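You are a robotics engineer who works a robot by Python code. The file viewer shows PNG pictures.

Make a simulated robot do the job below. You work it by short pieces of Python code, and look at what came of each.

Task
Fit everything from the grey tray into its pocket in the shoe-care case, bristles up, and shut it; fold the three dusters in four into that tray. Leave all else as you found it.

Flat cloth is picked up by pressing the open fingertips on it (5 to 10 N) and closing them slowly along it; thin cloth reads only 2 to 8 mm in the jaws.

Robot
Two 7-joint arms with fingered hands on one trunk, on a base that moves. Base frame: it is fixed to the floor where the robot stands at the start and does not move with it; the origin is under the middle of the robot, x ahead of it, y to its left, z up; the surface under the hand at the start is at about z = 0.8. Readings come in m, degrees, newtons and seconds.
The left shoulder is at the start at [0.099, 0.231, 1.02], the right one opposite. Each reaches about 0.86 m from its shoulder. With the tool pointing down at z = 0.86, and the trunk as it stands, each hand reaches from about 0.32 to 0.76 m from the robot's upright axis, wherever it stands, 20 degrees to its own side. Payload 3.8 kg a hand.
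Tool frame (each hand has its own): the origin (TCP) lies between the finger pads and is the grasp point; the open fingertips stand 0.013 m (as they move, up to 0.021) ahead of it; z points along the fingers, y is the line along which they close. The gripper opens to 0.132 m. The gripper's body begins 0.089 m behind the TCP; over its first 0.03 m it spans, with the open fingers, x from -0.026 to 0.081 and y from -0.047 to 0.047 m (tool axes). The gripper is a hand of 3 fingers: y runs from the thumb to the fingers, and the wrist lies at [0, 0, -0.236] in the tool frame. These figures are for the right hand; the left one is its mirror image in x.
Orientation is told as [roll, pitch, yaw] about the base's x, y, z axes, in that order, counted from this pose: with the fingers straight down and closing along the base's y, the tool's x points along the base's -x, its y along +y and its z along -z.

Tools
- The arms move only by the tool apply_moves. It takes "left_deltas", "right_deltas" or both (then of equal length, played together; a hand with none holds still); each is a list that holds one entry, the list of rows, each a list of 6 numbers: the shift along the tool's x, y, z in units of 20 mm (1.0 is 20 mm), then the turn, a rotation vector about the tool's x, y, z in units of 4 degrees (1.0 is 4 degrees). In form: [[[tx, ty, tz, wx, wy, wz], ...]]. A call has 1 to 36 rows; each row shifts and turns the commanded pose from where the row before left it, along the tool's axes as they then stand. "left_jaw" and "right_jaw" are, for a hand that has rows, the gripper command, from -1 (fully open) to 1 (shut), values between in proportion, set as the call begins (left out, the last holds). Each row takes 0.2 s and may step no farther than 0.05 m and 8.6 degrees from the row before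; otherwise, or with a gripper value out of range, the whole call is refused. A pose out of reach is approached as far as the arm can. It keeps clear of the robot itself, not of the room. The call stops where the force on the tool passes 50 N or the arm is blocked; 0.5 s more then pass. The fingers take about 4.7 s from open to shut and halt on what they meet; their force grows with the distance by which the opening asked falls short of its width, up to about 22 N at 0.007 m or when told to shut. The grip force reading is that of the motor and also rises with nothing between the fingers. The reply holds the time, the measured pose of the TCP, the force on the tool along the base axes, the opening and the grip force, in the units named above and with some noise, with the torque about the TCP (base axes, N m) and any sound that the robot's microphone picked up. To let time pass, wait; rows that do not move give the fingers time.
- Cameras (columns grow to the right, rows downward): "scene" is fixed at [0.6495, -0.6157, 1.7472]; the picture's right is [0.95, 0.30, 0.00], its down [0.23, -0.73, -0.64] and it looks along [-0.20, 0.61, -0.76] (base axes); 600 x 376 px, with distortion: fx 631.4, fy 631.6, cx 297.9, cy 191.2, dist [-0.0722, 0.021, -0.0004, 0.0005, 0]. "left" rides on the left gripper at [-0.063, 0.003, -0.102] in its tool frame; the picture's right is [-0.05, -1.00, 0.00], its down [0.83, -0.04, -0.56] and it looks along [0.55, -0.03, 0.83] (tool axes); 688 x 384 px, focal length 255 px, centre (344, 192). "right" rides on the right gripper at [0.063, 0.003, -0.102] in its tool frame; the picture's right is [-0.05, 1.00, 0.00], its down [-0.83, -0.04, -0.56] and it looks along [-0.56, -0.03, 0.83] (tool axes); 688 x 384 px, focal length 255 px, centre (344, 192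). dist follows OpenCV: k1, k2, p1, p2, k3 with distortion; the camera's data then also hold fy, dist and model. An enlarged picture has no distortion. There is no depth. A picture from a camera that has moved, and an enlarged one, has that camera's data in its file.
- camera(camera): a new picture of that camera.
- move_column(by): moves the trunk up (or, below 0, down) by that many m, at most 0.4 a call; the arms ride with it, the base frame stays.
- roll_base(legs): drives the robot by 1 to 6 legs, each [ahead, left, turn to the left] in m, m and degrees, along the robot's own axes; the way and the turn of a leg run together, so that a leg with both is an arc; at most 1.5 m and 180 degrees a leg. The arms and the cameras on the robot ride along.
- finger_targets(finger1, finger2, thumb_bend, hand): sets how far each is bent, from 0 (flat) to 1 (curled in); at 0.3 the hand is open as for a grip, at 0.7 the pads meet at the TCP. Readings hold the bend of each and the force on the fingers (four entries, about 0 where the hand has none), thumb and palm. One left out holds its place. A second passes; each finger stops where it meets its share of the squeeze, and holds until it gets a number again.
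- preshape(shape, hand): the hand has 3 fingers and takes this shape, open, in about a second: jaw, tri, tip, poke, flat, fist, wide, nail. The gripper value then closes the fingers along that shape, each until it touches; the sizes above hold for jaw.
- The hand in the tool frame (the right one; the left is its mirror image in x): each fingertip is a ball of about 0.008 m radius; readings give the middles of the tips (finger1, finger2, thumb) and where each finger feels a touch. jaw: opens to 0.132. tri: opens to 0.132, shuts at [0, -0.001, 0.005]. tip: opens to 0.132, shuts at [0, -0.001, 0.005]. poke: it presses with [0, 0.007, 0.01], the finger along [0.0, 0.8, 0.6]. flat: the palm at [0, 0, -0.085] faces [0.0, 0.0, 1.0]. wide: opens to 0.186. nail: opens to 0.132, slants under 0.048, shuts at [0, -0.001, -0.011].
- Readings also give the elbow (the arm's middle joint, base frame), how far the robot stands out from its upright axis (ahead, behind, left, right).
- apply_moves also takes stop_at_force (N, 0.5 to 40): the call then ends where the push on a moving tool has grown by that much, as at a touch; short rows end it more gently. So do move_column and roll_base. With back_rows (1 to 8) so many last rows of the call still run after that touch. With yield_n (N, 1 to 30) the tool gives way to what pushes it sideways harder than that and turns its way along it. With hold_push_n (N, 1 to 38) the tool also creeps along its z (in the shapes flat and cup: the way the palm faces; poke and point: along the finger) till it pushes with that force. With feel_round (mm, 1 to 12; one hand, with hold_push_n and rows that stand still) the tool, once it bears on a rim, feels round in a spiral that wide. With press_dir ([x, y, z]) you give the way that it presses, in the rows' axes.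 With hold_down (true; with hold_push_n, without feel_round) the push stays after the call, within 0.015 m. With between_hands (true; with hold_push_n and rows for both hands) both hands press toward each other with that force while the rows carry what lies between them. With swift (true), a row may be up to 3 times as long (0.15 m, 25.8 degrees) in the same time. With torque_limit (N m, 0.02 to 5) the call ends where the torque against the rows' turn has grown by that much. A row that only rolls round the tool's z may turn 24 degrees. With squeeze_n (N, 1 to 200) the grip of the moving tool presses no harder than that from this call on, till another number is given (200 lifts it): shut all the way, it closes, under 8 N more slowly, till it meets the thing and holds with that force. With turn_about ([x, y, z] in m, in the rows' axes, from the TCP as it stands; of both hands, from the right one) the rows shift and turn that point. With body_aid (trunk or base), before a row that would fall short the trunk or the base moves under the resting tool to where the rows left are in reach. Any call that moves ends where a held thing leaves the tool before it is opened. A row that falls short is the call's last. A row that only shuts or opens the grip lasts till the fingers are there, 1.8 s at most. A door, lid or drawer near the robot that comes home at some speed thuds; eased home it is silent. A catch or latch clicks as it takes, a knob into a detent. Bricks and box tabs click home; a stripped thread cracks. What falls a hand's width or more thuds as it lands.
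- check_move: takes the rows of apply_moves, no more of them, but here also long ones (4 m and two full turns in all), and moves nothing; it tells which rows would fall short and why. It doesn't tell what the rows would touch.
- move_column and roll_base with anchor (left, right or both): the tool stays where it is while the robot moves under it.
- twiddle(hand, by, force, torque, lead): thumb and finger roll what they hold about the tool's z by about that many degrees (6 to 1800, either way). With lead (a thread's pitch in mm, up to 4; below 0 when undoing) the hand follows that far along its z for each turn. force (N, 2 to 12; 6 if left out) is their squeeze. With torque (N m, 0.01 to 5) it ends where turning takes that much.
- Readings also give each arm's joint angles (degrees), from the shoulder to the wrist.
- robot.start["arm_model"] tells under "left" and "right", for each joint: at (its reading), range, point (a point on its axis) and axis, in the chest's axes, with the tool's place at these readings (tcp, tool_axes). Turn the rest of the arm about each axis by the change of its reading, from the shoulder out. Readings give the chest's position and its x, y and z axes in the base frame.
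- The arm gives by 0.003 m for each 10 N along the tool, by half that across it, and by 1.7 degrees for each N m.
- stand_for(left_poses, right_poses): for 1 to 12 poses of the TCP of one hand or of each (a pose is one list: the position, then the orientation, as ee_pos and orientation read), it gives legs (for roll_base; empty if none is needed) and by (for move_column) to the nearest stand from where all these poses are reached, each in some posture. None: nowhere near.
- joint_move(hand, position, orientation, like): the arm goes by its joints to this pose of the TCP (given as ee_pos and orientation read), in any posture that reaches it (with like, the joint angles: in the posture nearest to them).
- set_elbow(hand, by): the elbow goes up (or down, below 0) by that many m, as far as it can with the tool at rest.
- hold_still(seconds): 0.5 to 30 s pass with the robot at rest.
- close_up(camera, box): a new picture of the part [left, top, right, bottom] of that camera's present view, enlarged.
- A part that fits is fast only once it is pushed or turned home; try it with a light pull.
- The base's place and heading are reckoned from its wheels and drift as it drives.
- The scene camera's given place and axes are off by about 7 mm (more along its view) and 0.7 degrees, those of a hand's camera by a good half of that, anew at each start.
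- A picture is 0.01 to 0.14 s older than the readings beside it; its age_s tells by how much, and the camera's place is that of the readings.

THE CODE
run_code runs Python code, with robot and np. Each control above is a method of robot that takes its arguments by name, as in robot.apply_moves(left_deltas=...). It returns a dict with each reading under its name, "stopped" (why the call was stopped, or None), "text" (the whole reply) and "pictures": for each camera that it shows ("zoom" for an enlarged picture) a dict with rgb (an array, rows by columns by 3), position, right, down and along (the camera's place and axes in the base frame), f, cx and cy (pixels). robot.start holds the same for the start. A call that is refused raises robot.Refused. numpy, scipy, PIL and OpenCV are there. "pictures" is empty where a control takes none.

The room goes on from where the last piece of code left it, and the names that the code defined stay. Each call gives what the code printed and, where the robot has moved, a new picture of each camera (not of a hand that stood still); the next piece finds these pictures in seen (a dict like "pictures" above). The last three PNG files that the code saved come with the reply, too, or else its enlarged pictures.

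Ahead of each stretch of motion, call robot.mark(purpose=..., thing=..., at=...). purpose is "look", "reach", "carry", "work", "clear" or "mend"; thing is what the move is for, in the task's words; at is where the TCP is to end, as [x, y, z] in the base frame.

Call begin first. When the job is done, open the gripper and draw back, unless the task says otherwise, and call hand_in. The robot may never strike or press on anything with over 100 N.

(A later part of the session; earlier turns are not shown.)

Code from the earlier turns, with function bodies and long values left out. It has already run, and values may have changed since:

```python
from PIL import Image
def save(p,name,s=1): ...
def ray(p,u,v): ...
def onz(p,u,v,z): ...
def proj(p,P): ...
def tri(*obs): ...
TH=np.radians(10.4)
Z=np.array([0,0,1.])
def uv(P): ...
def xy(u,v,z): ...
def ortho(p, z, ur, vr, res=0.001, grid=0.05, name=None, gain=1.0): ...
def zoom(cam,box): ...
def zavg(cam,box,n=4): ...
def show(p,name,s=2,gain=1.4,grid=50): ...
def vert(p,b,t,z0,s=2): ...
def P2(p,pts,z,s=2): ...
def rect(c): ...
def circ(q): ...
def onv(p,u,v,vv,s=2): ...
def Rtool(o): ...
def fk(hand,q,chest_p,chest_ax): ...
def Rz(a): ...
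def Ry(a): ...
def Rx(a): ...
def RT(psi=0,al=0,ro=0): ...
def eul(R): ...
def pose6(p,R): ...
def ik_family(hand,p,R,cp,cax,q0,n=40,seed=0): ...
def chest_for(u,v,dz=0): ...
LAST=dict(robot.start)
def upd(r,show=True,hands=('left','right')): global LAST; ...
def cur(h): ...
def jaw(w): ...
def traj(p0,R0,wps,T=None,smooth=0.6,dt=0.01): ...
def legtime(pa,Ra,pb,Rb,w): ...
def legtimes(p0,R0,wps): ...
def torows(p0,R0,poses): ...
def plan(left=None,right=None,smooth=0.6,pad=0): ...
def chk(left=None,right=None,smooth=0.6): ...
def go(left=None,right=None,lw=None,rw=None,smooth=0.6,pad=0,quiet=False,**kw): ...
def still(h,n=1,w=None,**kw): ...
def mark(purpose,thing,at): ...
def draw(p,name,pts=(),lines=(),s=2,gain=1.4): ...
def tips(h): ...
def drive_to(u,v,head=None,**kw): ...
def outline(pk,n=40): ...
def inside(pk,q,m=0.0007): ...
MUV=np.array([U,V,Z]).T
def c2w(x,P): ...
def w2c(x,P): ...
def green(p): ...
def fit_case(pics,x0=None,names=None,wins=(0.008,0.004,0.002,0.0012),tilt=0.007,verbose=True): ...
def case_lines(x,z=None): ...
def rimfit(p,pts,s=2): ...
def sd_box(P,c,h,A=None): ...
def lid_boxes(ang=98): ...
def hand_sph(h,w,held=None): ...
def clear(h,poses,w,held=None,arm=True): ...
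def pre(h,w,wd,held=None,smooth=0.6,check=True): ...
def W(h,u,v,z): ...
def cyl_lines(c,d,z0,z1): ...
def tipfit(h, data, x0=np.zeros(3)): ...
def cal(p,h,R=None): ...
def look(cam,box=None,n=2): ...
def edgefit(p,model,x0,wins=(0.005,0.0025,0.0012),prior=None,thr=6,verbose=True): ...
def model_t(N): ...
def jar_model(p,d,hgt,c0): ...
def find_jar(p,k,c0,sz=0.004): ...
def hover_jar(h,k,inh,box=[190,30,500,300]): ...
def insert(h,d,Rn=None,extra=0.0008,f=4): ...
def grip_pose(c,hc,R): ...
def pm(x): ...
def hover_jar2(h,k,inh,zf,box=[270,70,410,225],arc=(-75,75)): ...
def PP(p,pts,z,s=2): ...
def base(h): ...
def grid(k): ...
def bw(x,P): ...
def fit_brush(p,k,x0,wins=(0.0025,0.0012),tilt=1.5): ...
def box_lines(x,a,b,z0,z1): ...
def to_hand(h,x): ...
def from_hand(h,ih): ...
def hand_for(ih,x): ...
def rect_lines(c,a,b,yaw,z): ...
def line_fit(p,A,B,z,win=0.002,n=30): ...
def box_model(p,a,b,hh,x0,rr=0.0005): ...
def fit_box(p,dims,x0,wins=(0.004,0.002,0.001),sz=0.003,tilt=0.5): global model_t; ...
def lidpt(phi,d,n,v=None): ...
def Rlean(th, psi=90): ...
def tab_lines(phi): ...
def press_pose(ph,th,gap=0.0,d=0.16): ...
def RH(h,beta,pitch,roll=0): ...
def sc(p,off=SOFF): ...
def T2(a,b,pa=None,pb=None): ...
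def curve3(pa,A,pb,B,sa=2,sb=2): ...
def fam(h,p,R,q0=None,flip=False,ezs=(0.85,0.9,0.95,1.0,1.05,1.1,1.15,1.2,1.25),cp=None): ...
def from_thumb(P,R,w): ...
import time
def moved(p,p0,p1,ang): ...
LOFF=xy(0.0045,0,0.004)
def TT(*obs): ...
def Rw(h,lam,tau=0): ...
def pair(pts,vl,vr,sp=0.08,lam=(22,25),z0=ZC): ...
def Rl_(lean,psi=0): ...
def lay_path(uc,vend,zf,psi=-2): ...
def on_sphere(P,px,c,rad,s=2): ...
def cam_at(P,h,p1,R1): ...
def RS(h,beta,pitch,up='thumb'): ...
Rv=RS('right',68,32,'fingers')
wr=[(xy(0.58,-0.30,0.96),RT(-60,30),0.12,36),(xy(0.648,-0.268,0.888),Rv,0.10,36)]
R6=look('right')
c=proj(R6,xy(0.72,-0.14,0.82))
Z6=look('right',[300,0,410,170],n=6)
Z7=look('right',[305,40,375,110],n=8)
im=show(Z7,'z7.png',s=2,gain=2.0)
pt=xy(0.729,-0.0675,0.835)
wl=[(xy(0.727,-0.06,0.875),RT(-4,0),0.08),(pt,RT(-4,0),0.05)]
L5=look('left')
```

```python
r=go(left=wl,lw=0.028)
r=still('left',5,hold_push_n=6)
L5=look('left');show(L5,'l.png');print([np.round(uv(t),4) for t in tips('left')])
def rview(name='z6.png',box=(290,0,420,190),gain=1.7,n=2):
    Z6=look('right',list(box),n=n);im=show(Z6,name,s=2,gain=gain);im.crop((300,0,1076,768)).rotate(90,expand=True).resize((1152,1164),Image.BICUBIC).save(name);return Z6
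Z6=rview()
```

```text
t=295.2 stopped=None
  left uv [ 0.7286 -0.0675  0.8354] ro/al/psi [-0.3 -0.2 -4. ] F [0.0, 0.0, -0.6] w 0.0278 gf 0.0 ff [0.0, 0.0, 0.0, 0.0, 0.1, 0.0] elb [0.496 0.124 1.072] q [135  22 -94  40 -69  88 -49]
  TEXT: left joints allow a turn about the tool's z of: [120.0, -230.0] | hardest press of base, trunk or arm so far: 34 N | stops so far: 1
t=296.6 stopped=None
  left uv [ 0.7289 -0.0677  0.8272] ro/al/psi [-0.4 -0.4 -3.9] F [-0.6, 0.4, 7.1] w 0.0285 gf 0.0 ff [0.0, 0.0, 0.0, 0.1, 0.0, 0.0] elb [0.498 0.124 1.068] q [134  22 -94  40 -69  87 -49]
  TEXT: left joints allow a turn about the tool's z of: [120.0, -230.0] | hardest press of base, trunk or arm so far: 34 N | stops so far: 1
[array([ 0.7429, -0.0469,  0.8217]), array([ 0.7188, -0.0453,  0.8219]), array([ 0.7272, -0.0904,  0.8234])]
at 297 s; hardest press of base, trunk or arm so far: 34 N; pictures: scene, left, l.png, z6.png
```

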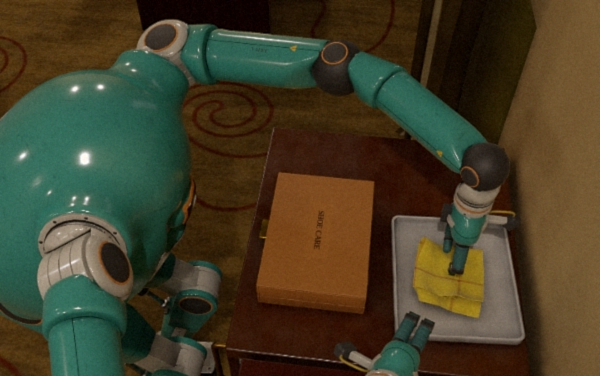

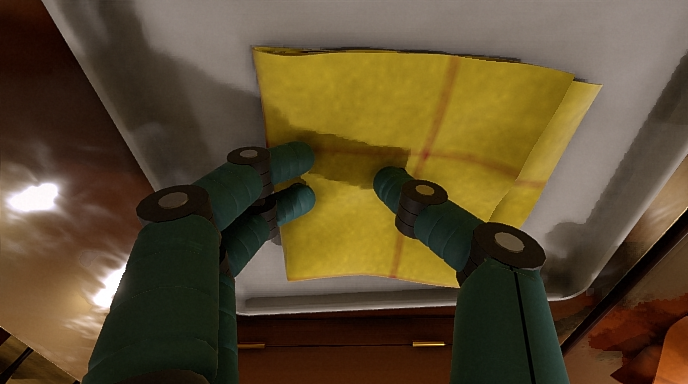

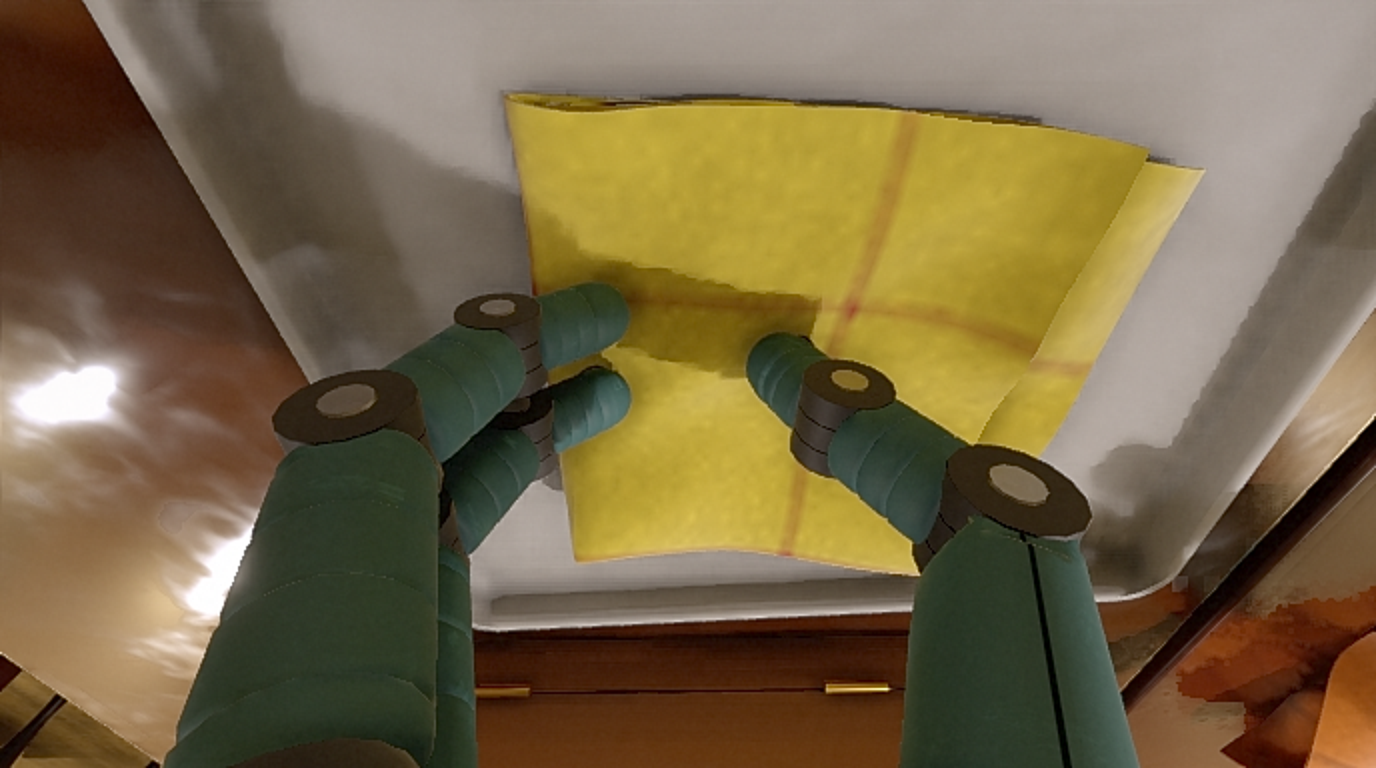

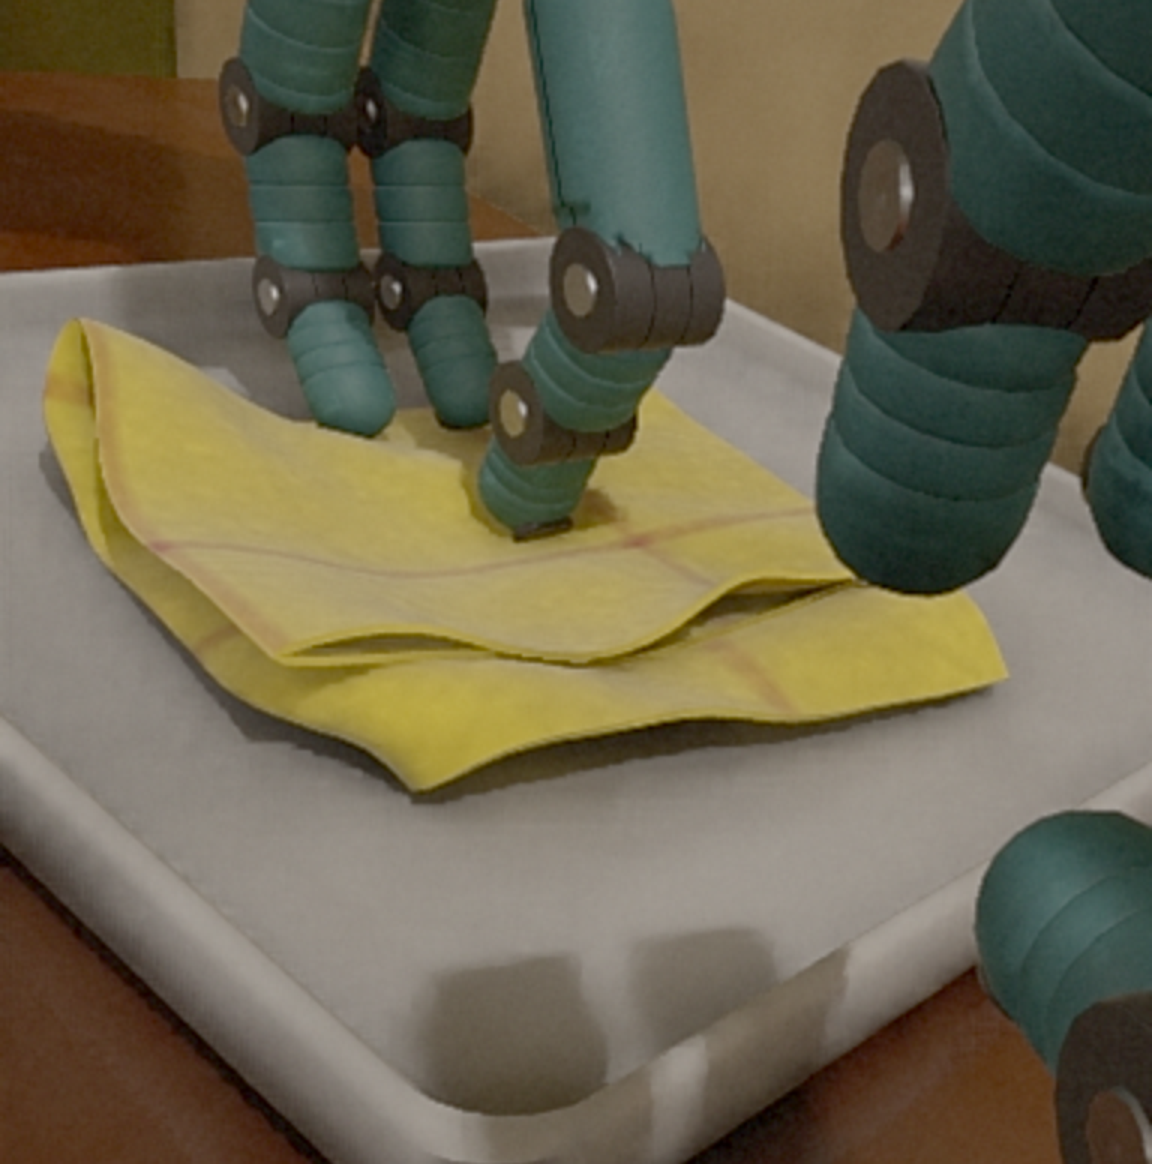

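```python
r=still('left',1,w=0,hold_push_n=7,squeeze_n=15)
print(LAST['left_fingertips'])
L5=look('left');show(L5,'l.png');Z6=rview()
```

```text
t=298.8 stopped=None
  left uv [ 0.7289 -0.0676  0.8273] ro/al/psi [-0.3 -0.3 -3.9] F [0.2, 0.5, 5.3] w 0.0 gf 14.9 ff [0.0, 0.0, 0.1, 0.1, 0.0, 0.0] elb [0.498 0.124 1.068] q [134  22 -94  40 -69  87 -49]
  TEXT: left joints allow a turn about the tool's z of: [120.0, -230.0] | hardest press of base, trunk or arm so far: 34 N | stops so far: 1
[[-0.0115, 0.0111, 0.0037], [0.0125, 0.0077, 0.0047], [-0.0001, -0.0042, 0.003]]
at 299 s; hardest press of base, trunk or arm so far: 34 N; pictures: scene, left, l.png, z6.png
```

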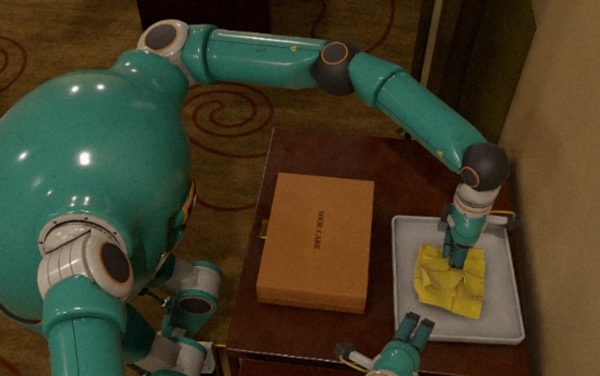

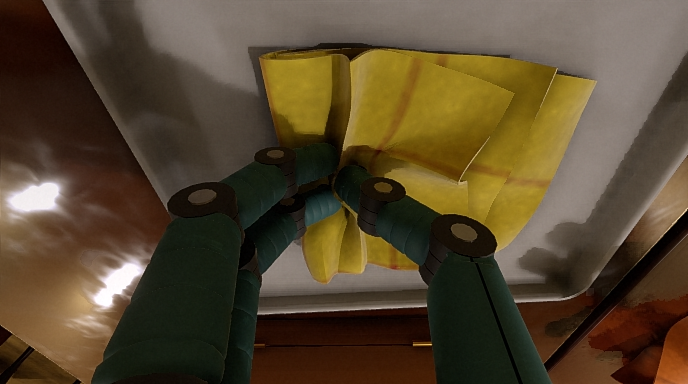

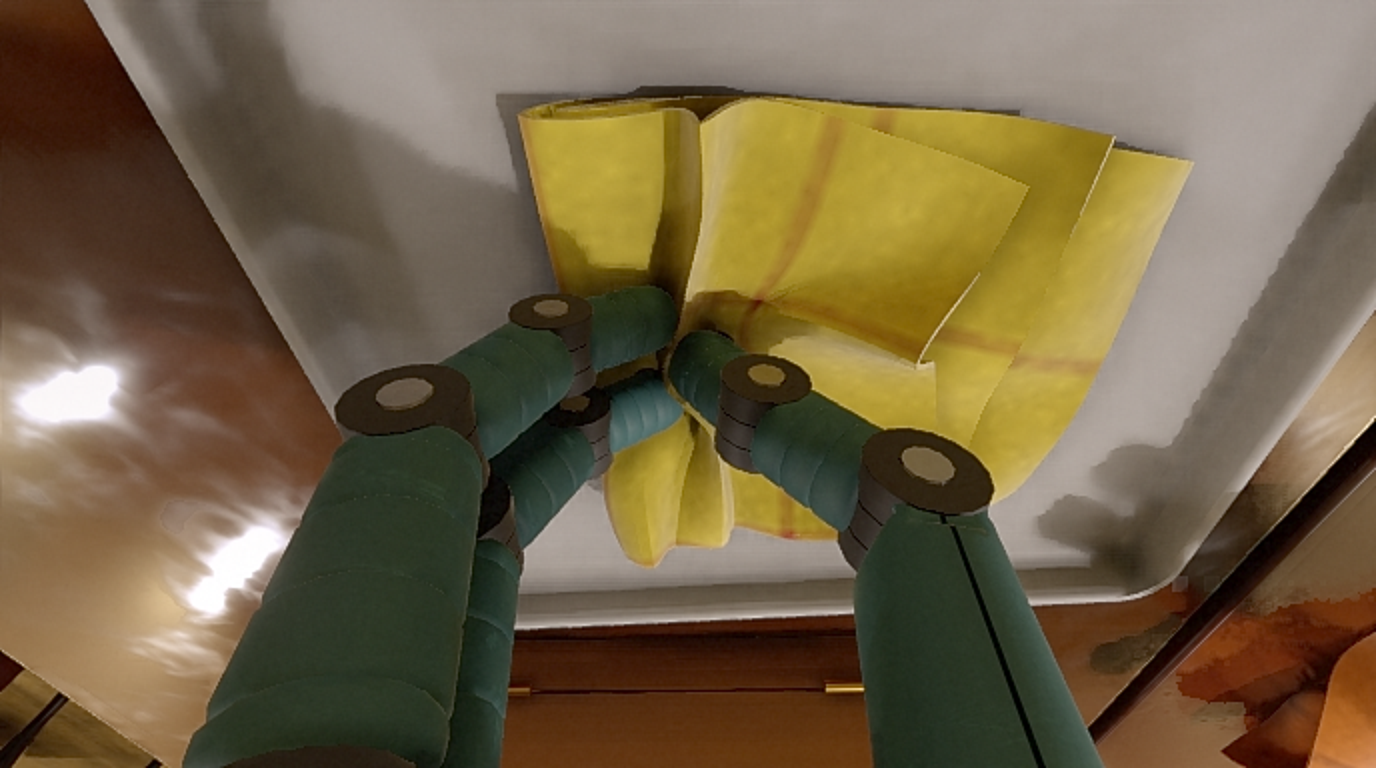

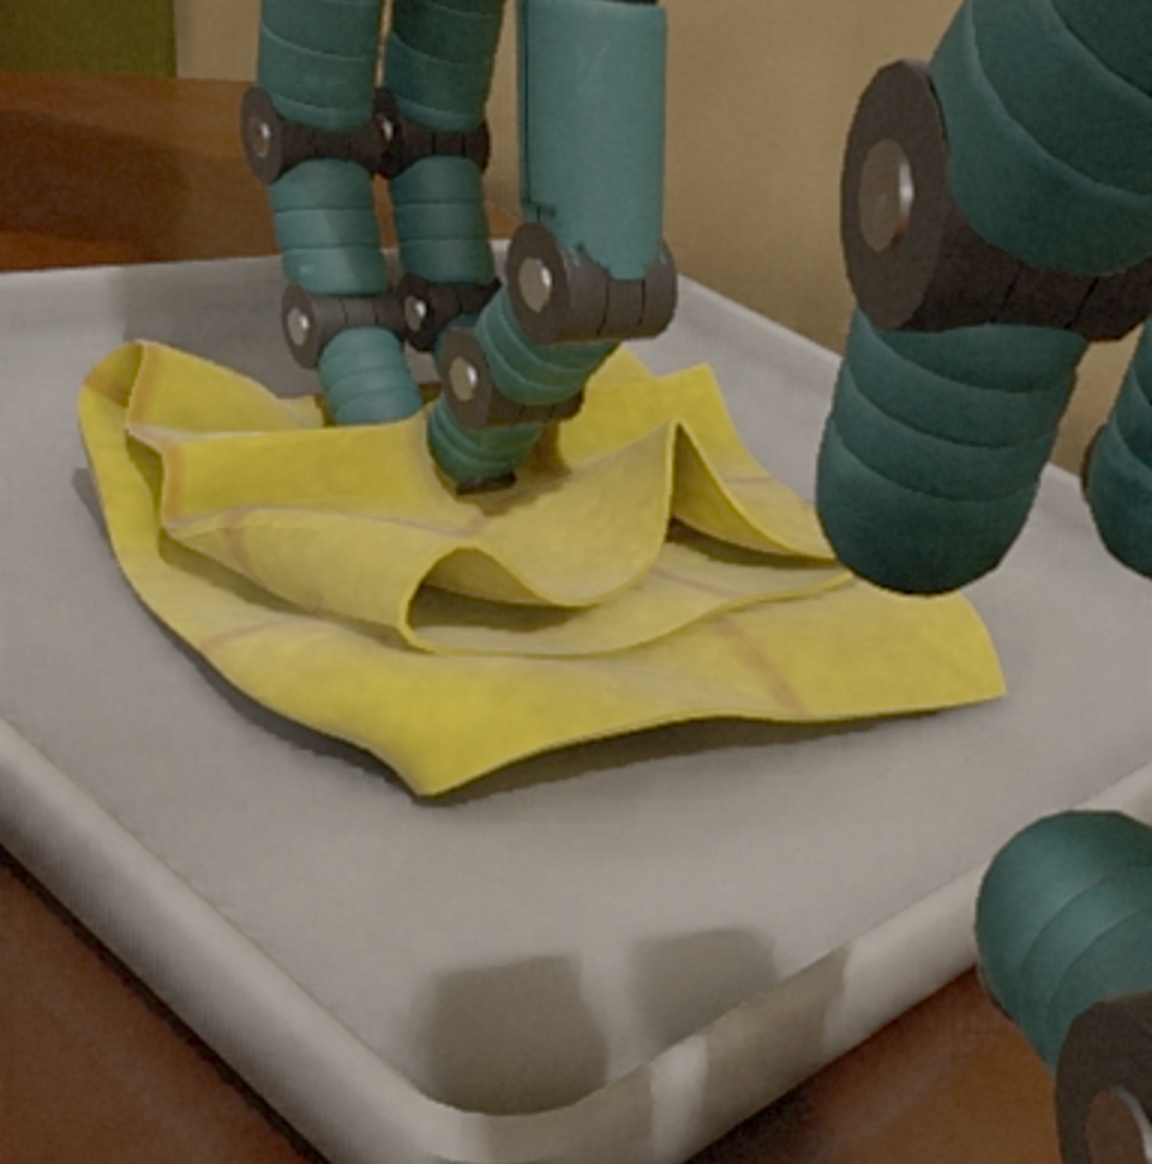

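```python
Z1=look('scene',[410,235,500,325],n=3);show(Z1,'z1.png',gain=1.3)
R6=look('right');show(R6,'r.png')
```

```text
at 299 s; hardest press of base, trunk or arm so far: 34 N; pictures: z1.png, r.png
```

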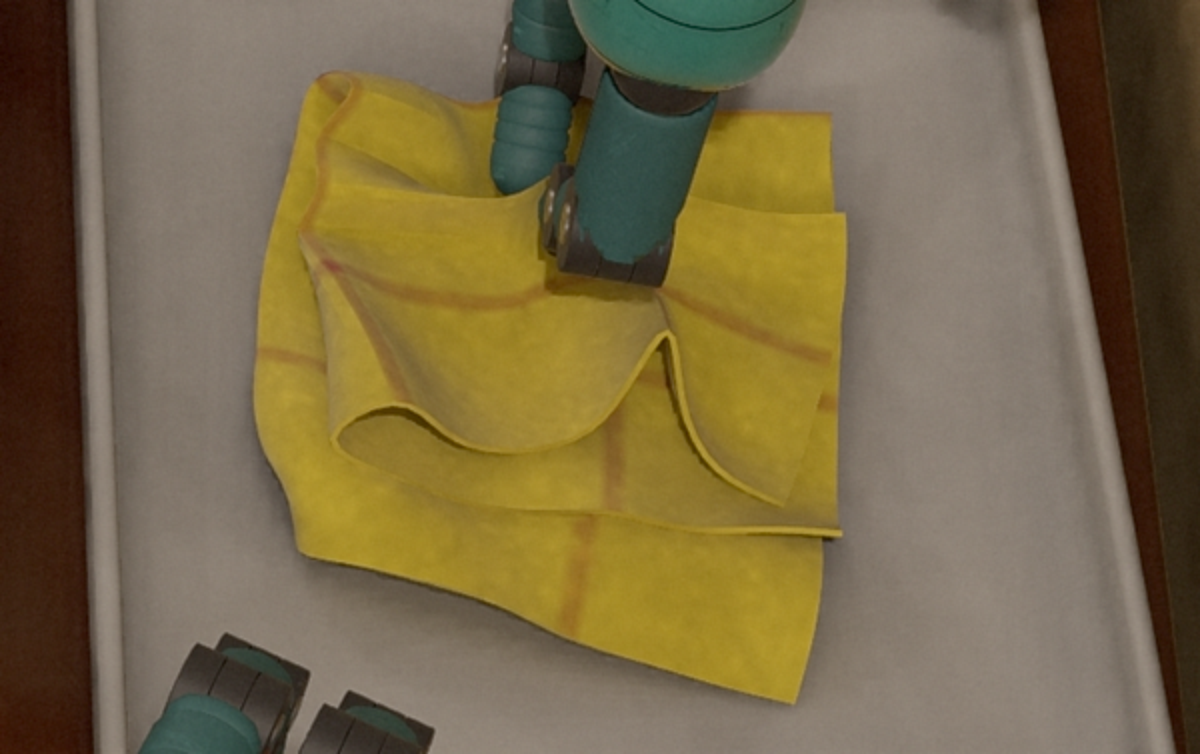

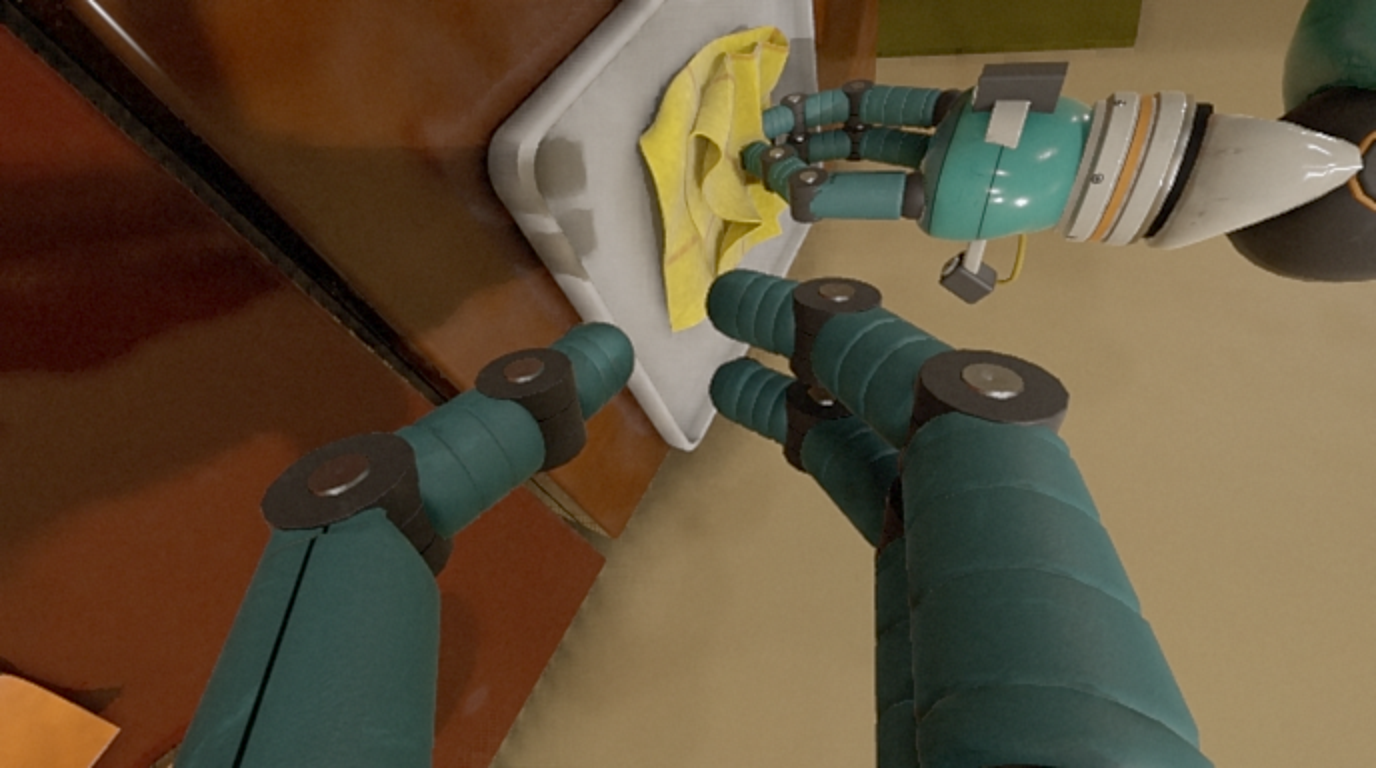

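```python
SR=sc(Z1);L5r=dict(L5);L5r['position']=np.array(L5['position'])-LOFF
for n,obs in [('apex',((SR,667,335),(R6,760,221),(L5r,920,365))),('A',((SR,782,503),(L5r,1028,187))),('D',((SR,840,535),(L5r,1114,137))),('stripe end',((SR,830,357),(L5r,836,118))),('valley',((SR,520,452),(R6,703,187))),('cross',((SR,660,291),(L5r,760,302))),('low corner',((SR,797,702),(R6,673,331),(L5r,1192,161)))]:
    X,e=tri(*[(q,a/2,b/2) for q,a,b in obs]);print(n,np.round(uv(X),4),e)
print(curve3(SR,[(667,335),(678,385),(692,440),(725,475),(782,503)],L5r,[(920,365),(940,325),(978,275),(1000,232),(1028,187)]))
```

```text
apex [ 0.7355 -0.1141  0.8329] [0.0045, 0.004, 0.0027]
A [ 0.7647 -0.1377  0.8152] [0.0011, 0.0011]
D [ 0.7745 -0.1472  0.8203] [0.0012, 0.0012]
stripe end [ 0.7775 -0.0982  0.8114] [0.0012, 0.0012]
valley [ 0.7136 -0.1209  0.801 ] [0.0031, 0.0031]
cross [ 0.7413 -0.0864  0.8142] [0.0027, 0.0027]
low corner [ 0.7662 -0.1775  0.8019] [0.0032, 0.0036, 0.0021]
[[ 0.7375 -0.1141  0.8379  0.0034  0.    ]
 [ 0.7413 -0.1185  0.8316  0.      0.62  ]
 [ 0.7473 -0.1295  0.8207  0.0001  2.09  ]
 [ 0.755  -0.1339  0.8163  0.0001  3.08  ]
 [ 0.7636 -0.1372  0.8153  0.0001  3.82  ]]
at 299 s; hardest press of base, trunk or arm so far: 34 N; pictures: none, as the robot has not moved
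```

```python
p,R=cur('left')
wl=[(p+0.08*Z+xy(-0.01,0.005,0),R,0.10),(xy(0.66,0.0,1.06),RT(-40,-10),0.14,36),(xy(0.62,0.06,1.19),RT(-95,-28),0.14,36)]
wr=[(xy(0.63,-0.265,0.94),Rv,0.10),(xy(0.60,-0.20,1.04),RH('right',75,20,-45),0.14,36),(xy(0.59,-0.11,1.11),RH('right',80,3),0.14,36)]
print(np.round(RH('right',68,32,-90).T@MUV,2),np.round(RH('right',68,32,90).T@MUV,2))
cm=chk(left=wl,right=wr)
```

```text
[[-0.93  0.37  0.  ]
 [ 0.2   0.49  0.85]
 [ 0.32  0.79 -0.53]] [[ 0.93 -0.37  0.  ]
 [-0.2  -0.49 -0.85]
 [ 0.32  0.79 -0.53]]
22 rows: every row is in reach
left fingertips at the last pose, as now bent (base frame): [[0.614, 0.158, 1.19], [0.609, 0.178, 1.178], [0.598, 0.168, 1.186]]
right fingertips at the last pose, as now bent (base frame): [[0.617, 0.004, 1.122], [0.617, 0.003, 1.098], [0.584, 0.002, 1.11]]
at 299 s; hardest press of base, trunk or arm so far: 34 N; pictures: scene
```

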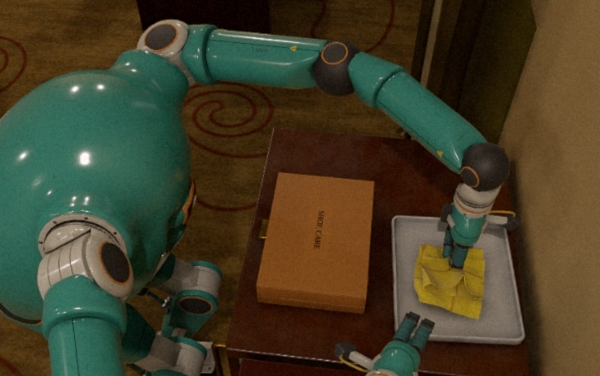

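```python
mark('mend','yellow duster',wl[-1][0])
r=go(left=wl,right=wr,rw=0.025,pad=2)
print(LAST['left_fingertips'])
time.sleep(1)
ZS=look('scene',[320,10,480,210],n=2);R1=look('right');L1=look('left');show(ZS,'zs.png');show(R1,'r.png');show(L1,'l.png')
```

```text
t=303.7 stopped=None
  left uv [0.6221 0.0581 1.1882] ro/al/psi [ -0.5 -27.7 -94.7] F [-0.1, 0.0, -0.8] w 0.0 gf 14.6 ff [0.0, 0.0, 0.0, 0.1, 0.1, 0.0] elb [0.436 0.277 1.2  ] q [ 152   53  -66   49  -54  113 -134]
  right uv [ 0.5902 -0.1096  1.1101] ro/al/psi [  3.2  87.  -97. ] F [0.1, -0.2, 0.2] w 0.0248 gf 0.1 ff [0.1, 0.0, 0.1, 0.0, 0.0, 0.1] elb [ 0.372 -0.544  0.99 ] q [ 84  80 -22 114 141 -37  51]
  TEXT: left joints allow a turn about the tool's z of: [40.0, -320.0] | right joints allow a turn about the tool's z of: [140.0, -250.0] | hardest press of base, trunk or arm so far: 34 N | stops so far: 1
[[-0.012, 0.0102, 0.0043], [0.0119, 0.0081, 0.0057], [0.0011, -0.0024, 0.0029]]
at 305 s; hardest press of base, trunk or arm so far: 34 N; pictures: scene, right, left, zs.png, r.png, l.png
```

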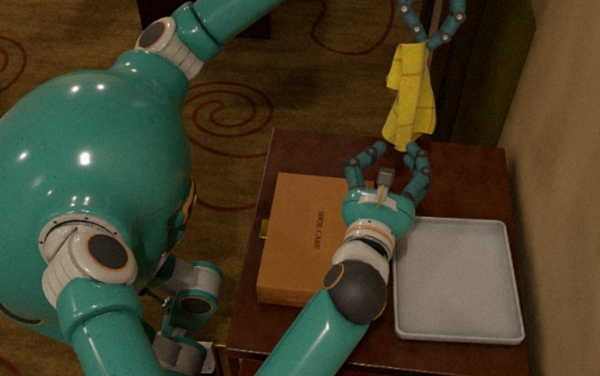

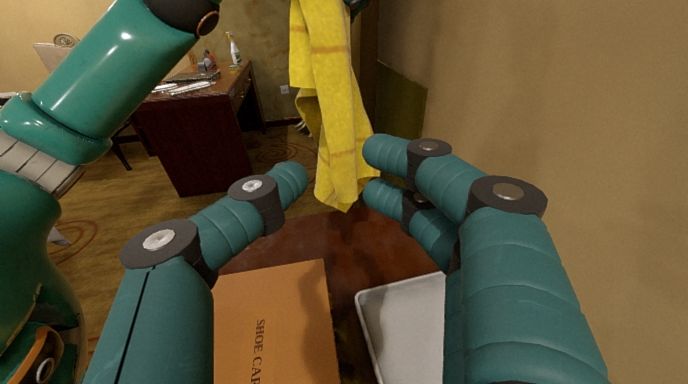

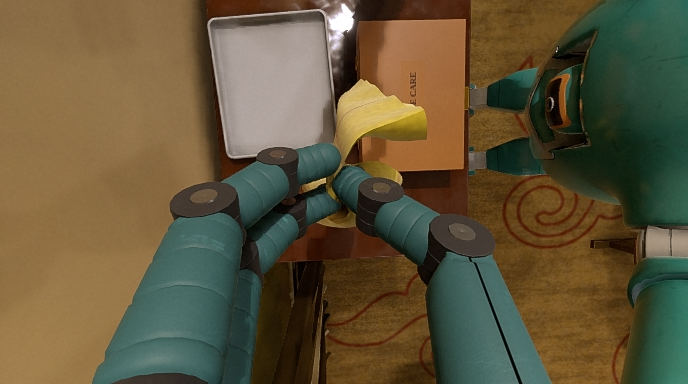

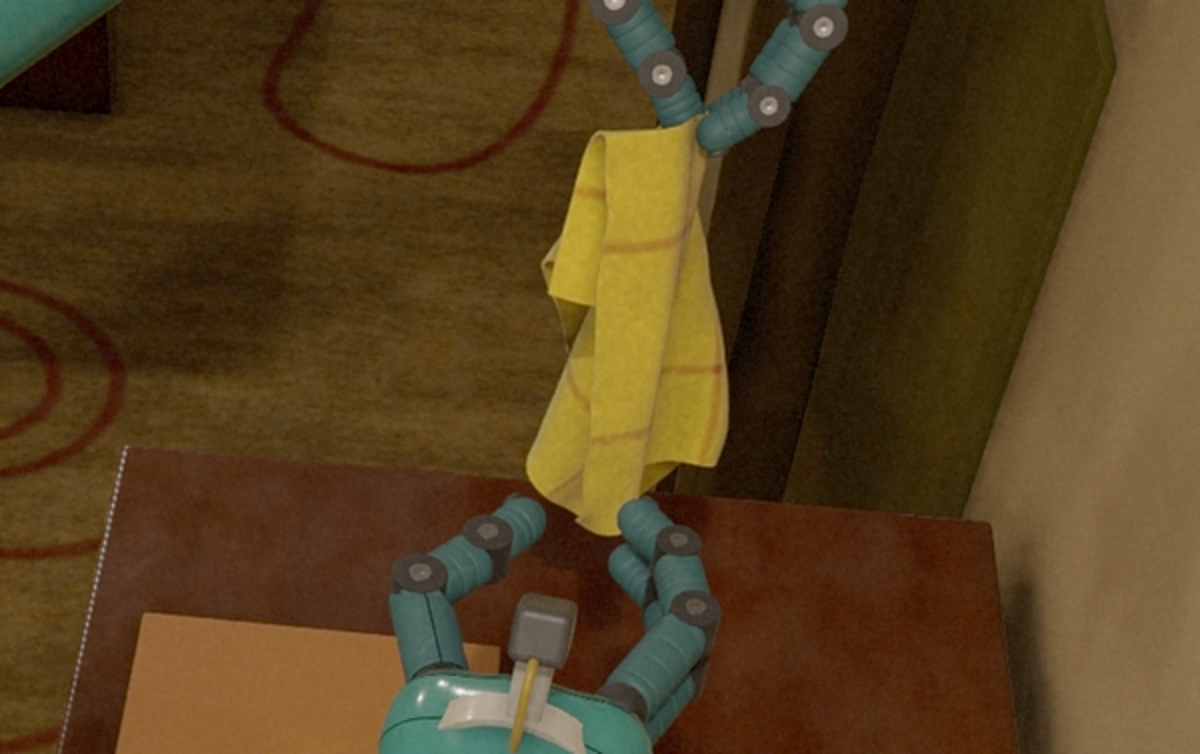

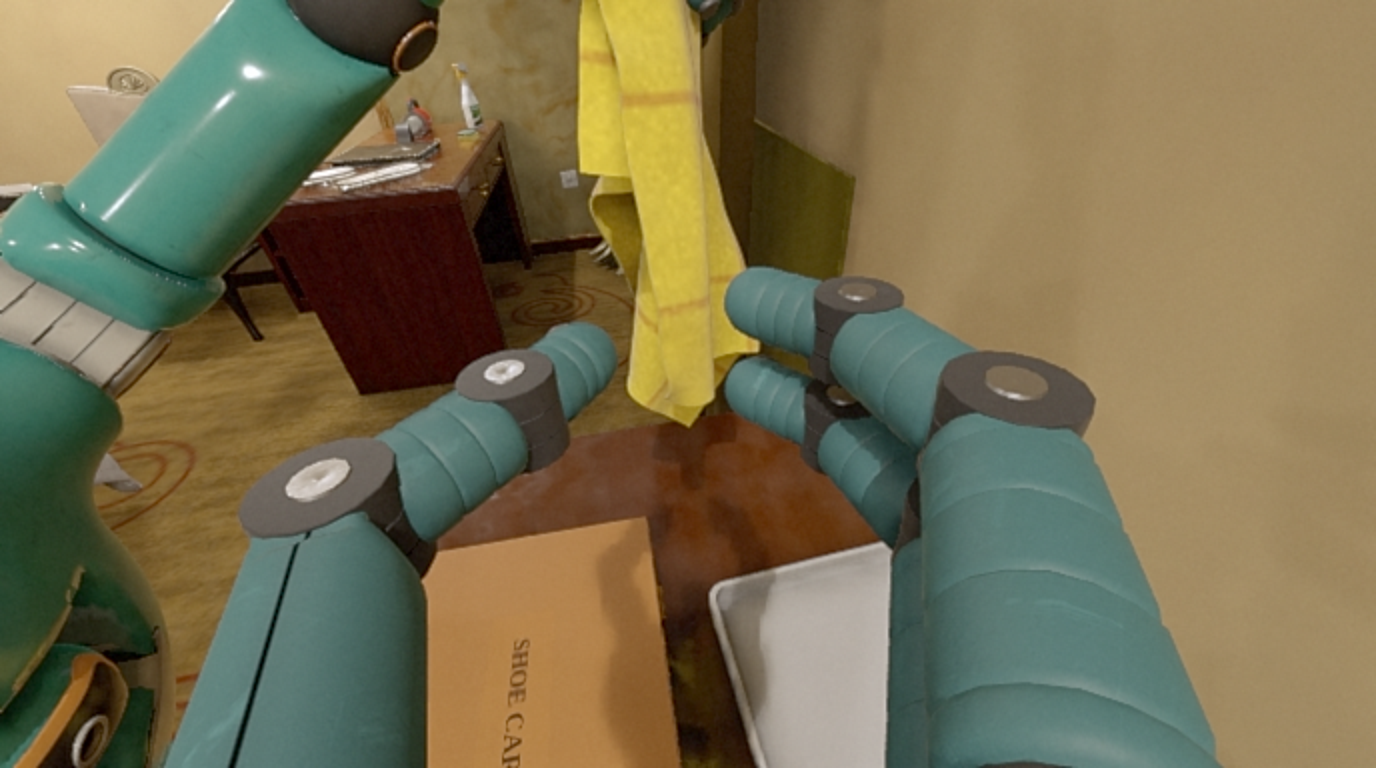

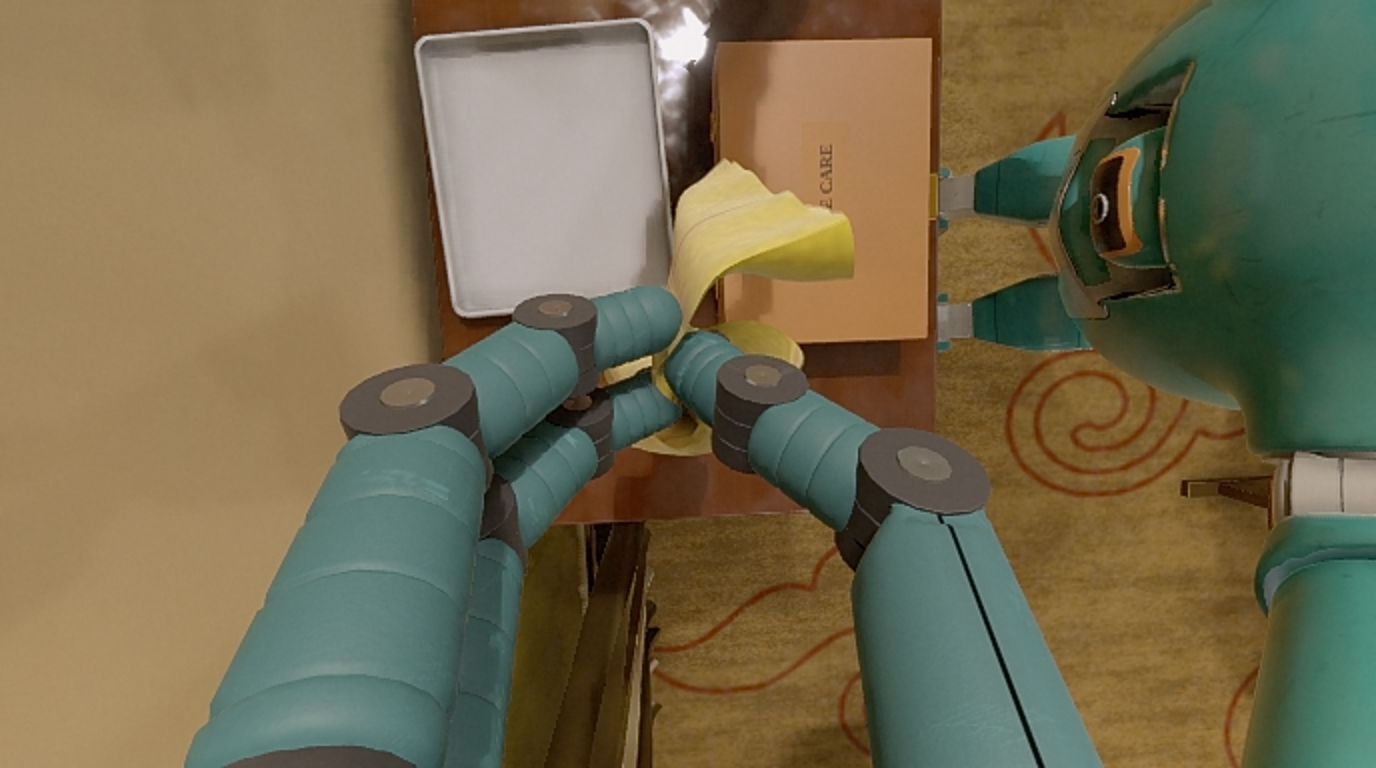

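```python
ZS=look('scene',[365,30,445,110],n=3);ZR=look('right',[260,0,400,130],n=3);show(ZS,'zs.png');show(ZR,'zr.png')
```

```text
at 309 s; hardest press of base, trunk or arm so far: 34 N; pictures: zs.png, zr.png
```

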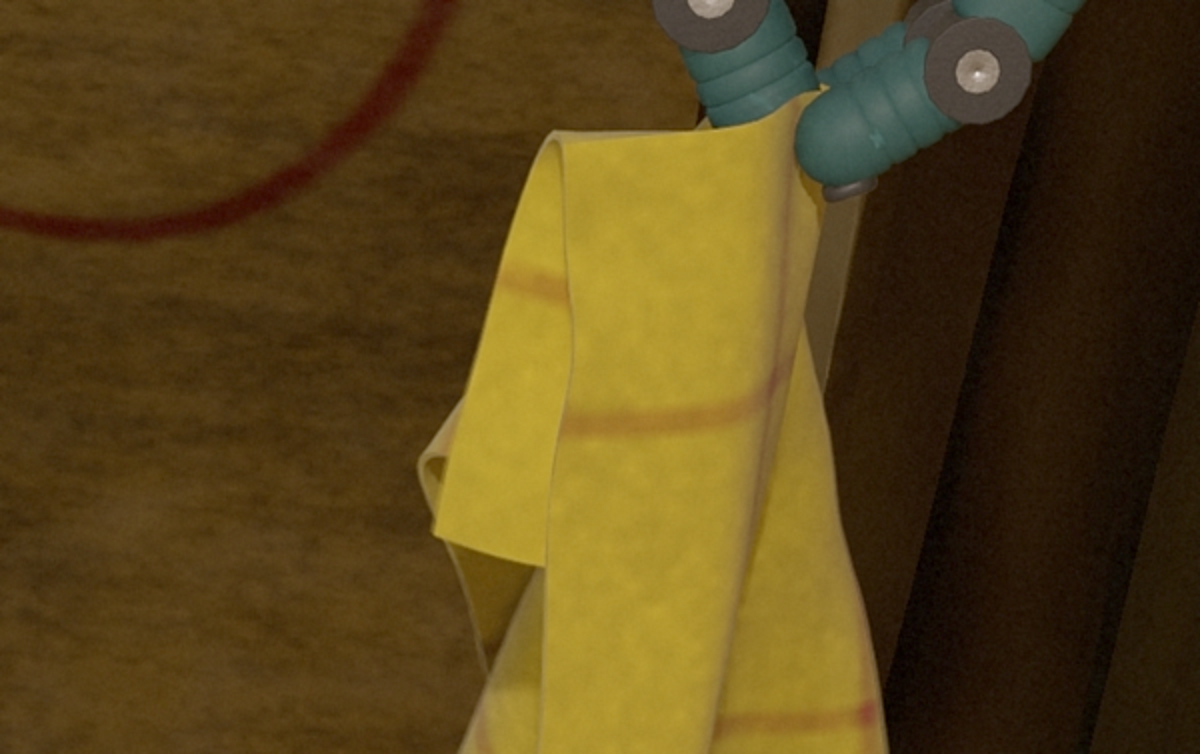

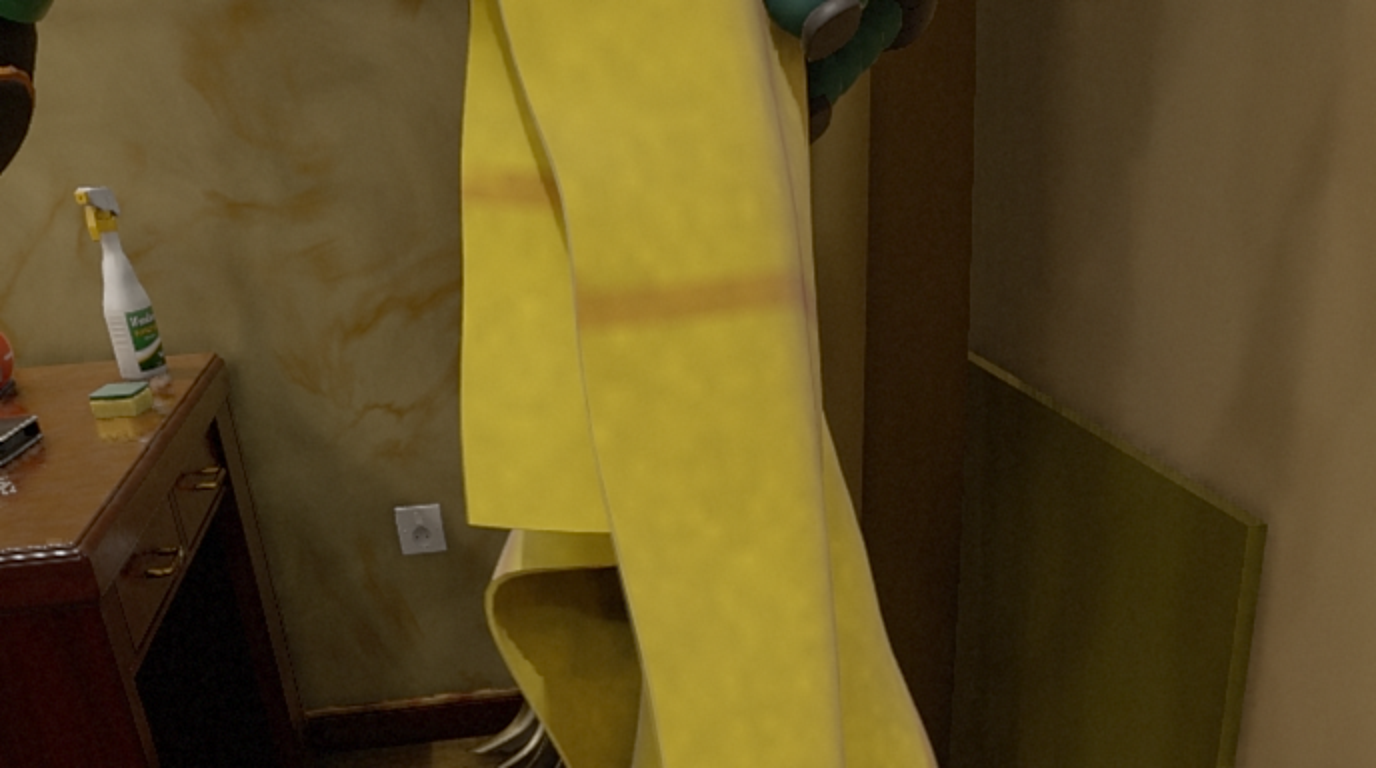

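```python
S2=sc(ZS)
for n,a,b in [('A',(435,535),(469,523)),('A stripe end',(503,277),(463,188)),('B stripe end',(560,427),(578,312)),('B cross',(775,385),(797,288)),('hump',(420,465),(488,600))]:
    print(n,*T2(a,b))
print(curve3(S2,[(435,535),(490,555),(545,567)],ZR,[(469,523),(530,529),(605,533)]))
print(uv(cur('left')[0]))
```

```text
A [0.5746 0.022  1.1194] [0.0002, 0.0002]
A stripe end [0.5806 0.0404 1.1579] [0.0002, 0.0002]
B stripe end [0.5924 0.0207 1.1446] [0.0009, 0.0009]
B cross [0.6258 0.0375 1.1431] [0.0001, 0.0001]
hump [0.5738 0.07   1.0944] [0.001, 0.001]
[[0.5748 0.0217 1.1195 0.     0.05  ]
 [0.5831 0.0195 1.1185 0.     0.95  ]
 [0.593  0.0192 1.117  0.0009 2.    ]]
[0.6221 0.0581 1.1882]
at 309 s; hardest press of base, trunk or arm so far: 34 N; pictures: none, as the robot has not moved
```

```python
TT_=Rz(np.degrees(TH))
Rn=Rz(75)@TT_@Ry(20)@TT_.T@RT(-95,-28)
wl=[(xy(0.61,0.06,1.18),Rn,0.08,30)]
wr=[(xy(0.605,-0.085,1.135),RH('right',80,-3),0.08)]
cm=chk(left=wl,right=wr)
if 'every row' in cm['text']:
    r=go(left=wl,right=wr,pad=3)
    time.sleep(1)
    ZS=look('scene',[350,20,470,150],n=3);ZR=look('right',[250,20,450,240],n=3);show(ZS,'zs.png');show(ZR,'zr.png')
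```

```text
16 rows: every row is in reach
left fingertips at the last pose, as now bent (base frame): [[0.603, 0.177, 1.179], [0.582, 0.174, 1.167], [0.59, 0.165, 1.178]]
right fingertips at the last pose, as now bent (base frame): [[0.631, 0.03, 1.147], [0.631, 0.031, 1.123], [0.589, 0.029, 1.135]]
t=313.3 stopped=None
  left uv [0.6095 0.06   1.1797] ro/al/psi [-22.8 -28.2  -9.4] F [-0.9, 0.5, -0.4] w 0.0 gf 15.1 ff [0.0, 0.0, 0.0, 0.1, 0.1, 0.0] elb [0.391 0.366 1.193] q [154  71 -69  87 -63  89 -45]
  right uv [ 0.605  -0.0854  1.1347] ro/al/psi [-178.4   87.2   81.6] F [0.1, -0.1, 0.0] w 0.0248 gf 0.0 ff [0.0, 0.0, 0.0, 0.1, 0.1, 0.0] elb [ 0.399 -0.523  0.98 ] q [ 88  74 -25 111 139 -33  52]
  TEXT: left joints allow a turn about the tool's z of: [130.0, -220.0] | right joints allow a turn about the tool's z of: [140.0, -240.0] | hardest press of base, trunk or arm so far: 34 N | stops so far: 1
at 313 s; hardest press of base, trunk or arm so far: 34 N; pictures: scene, right, left, zs.png, zr.png
```

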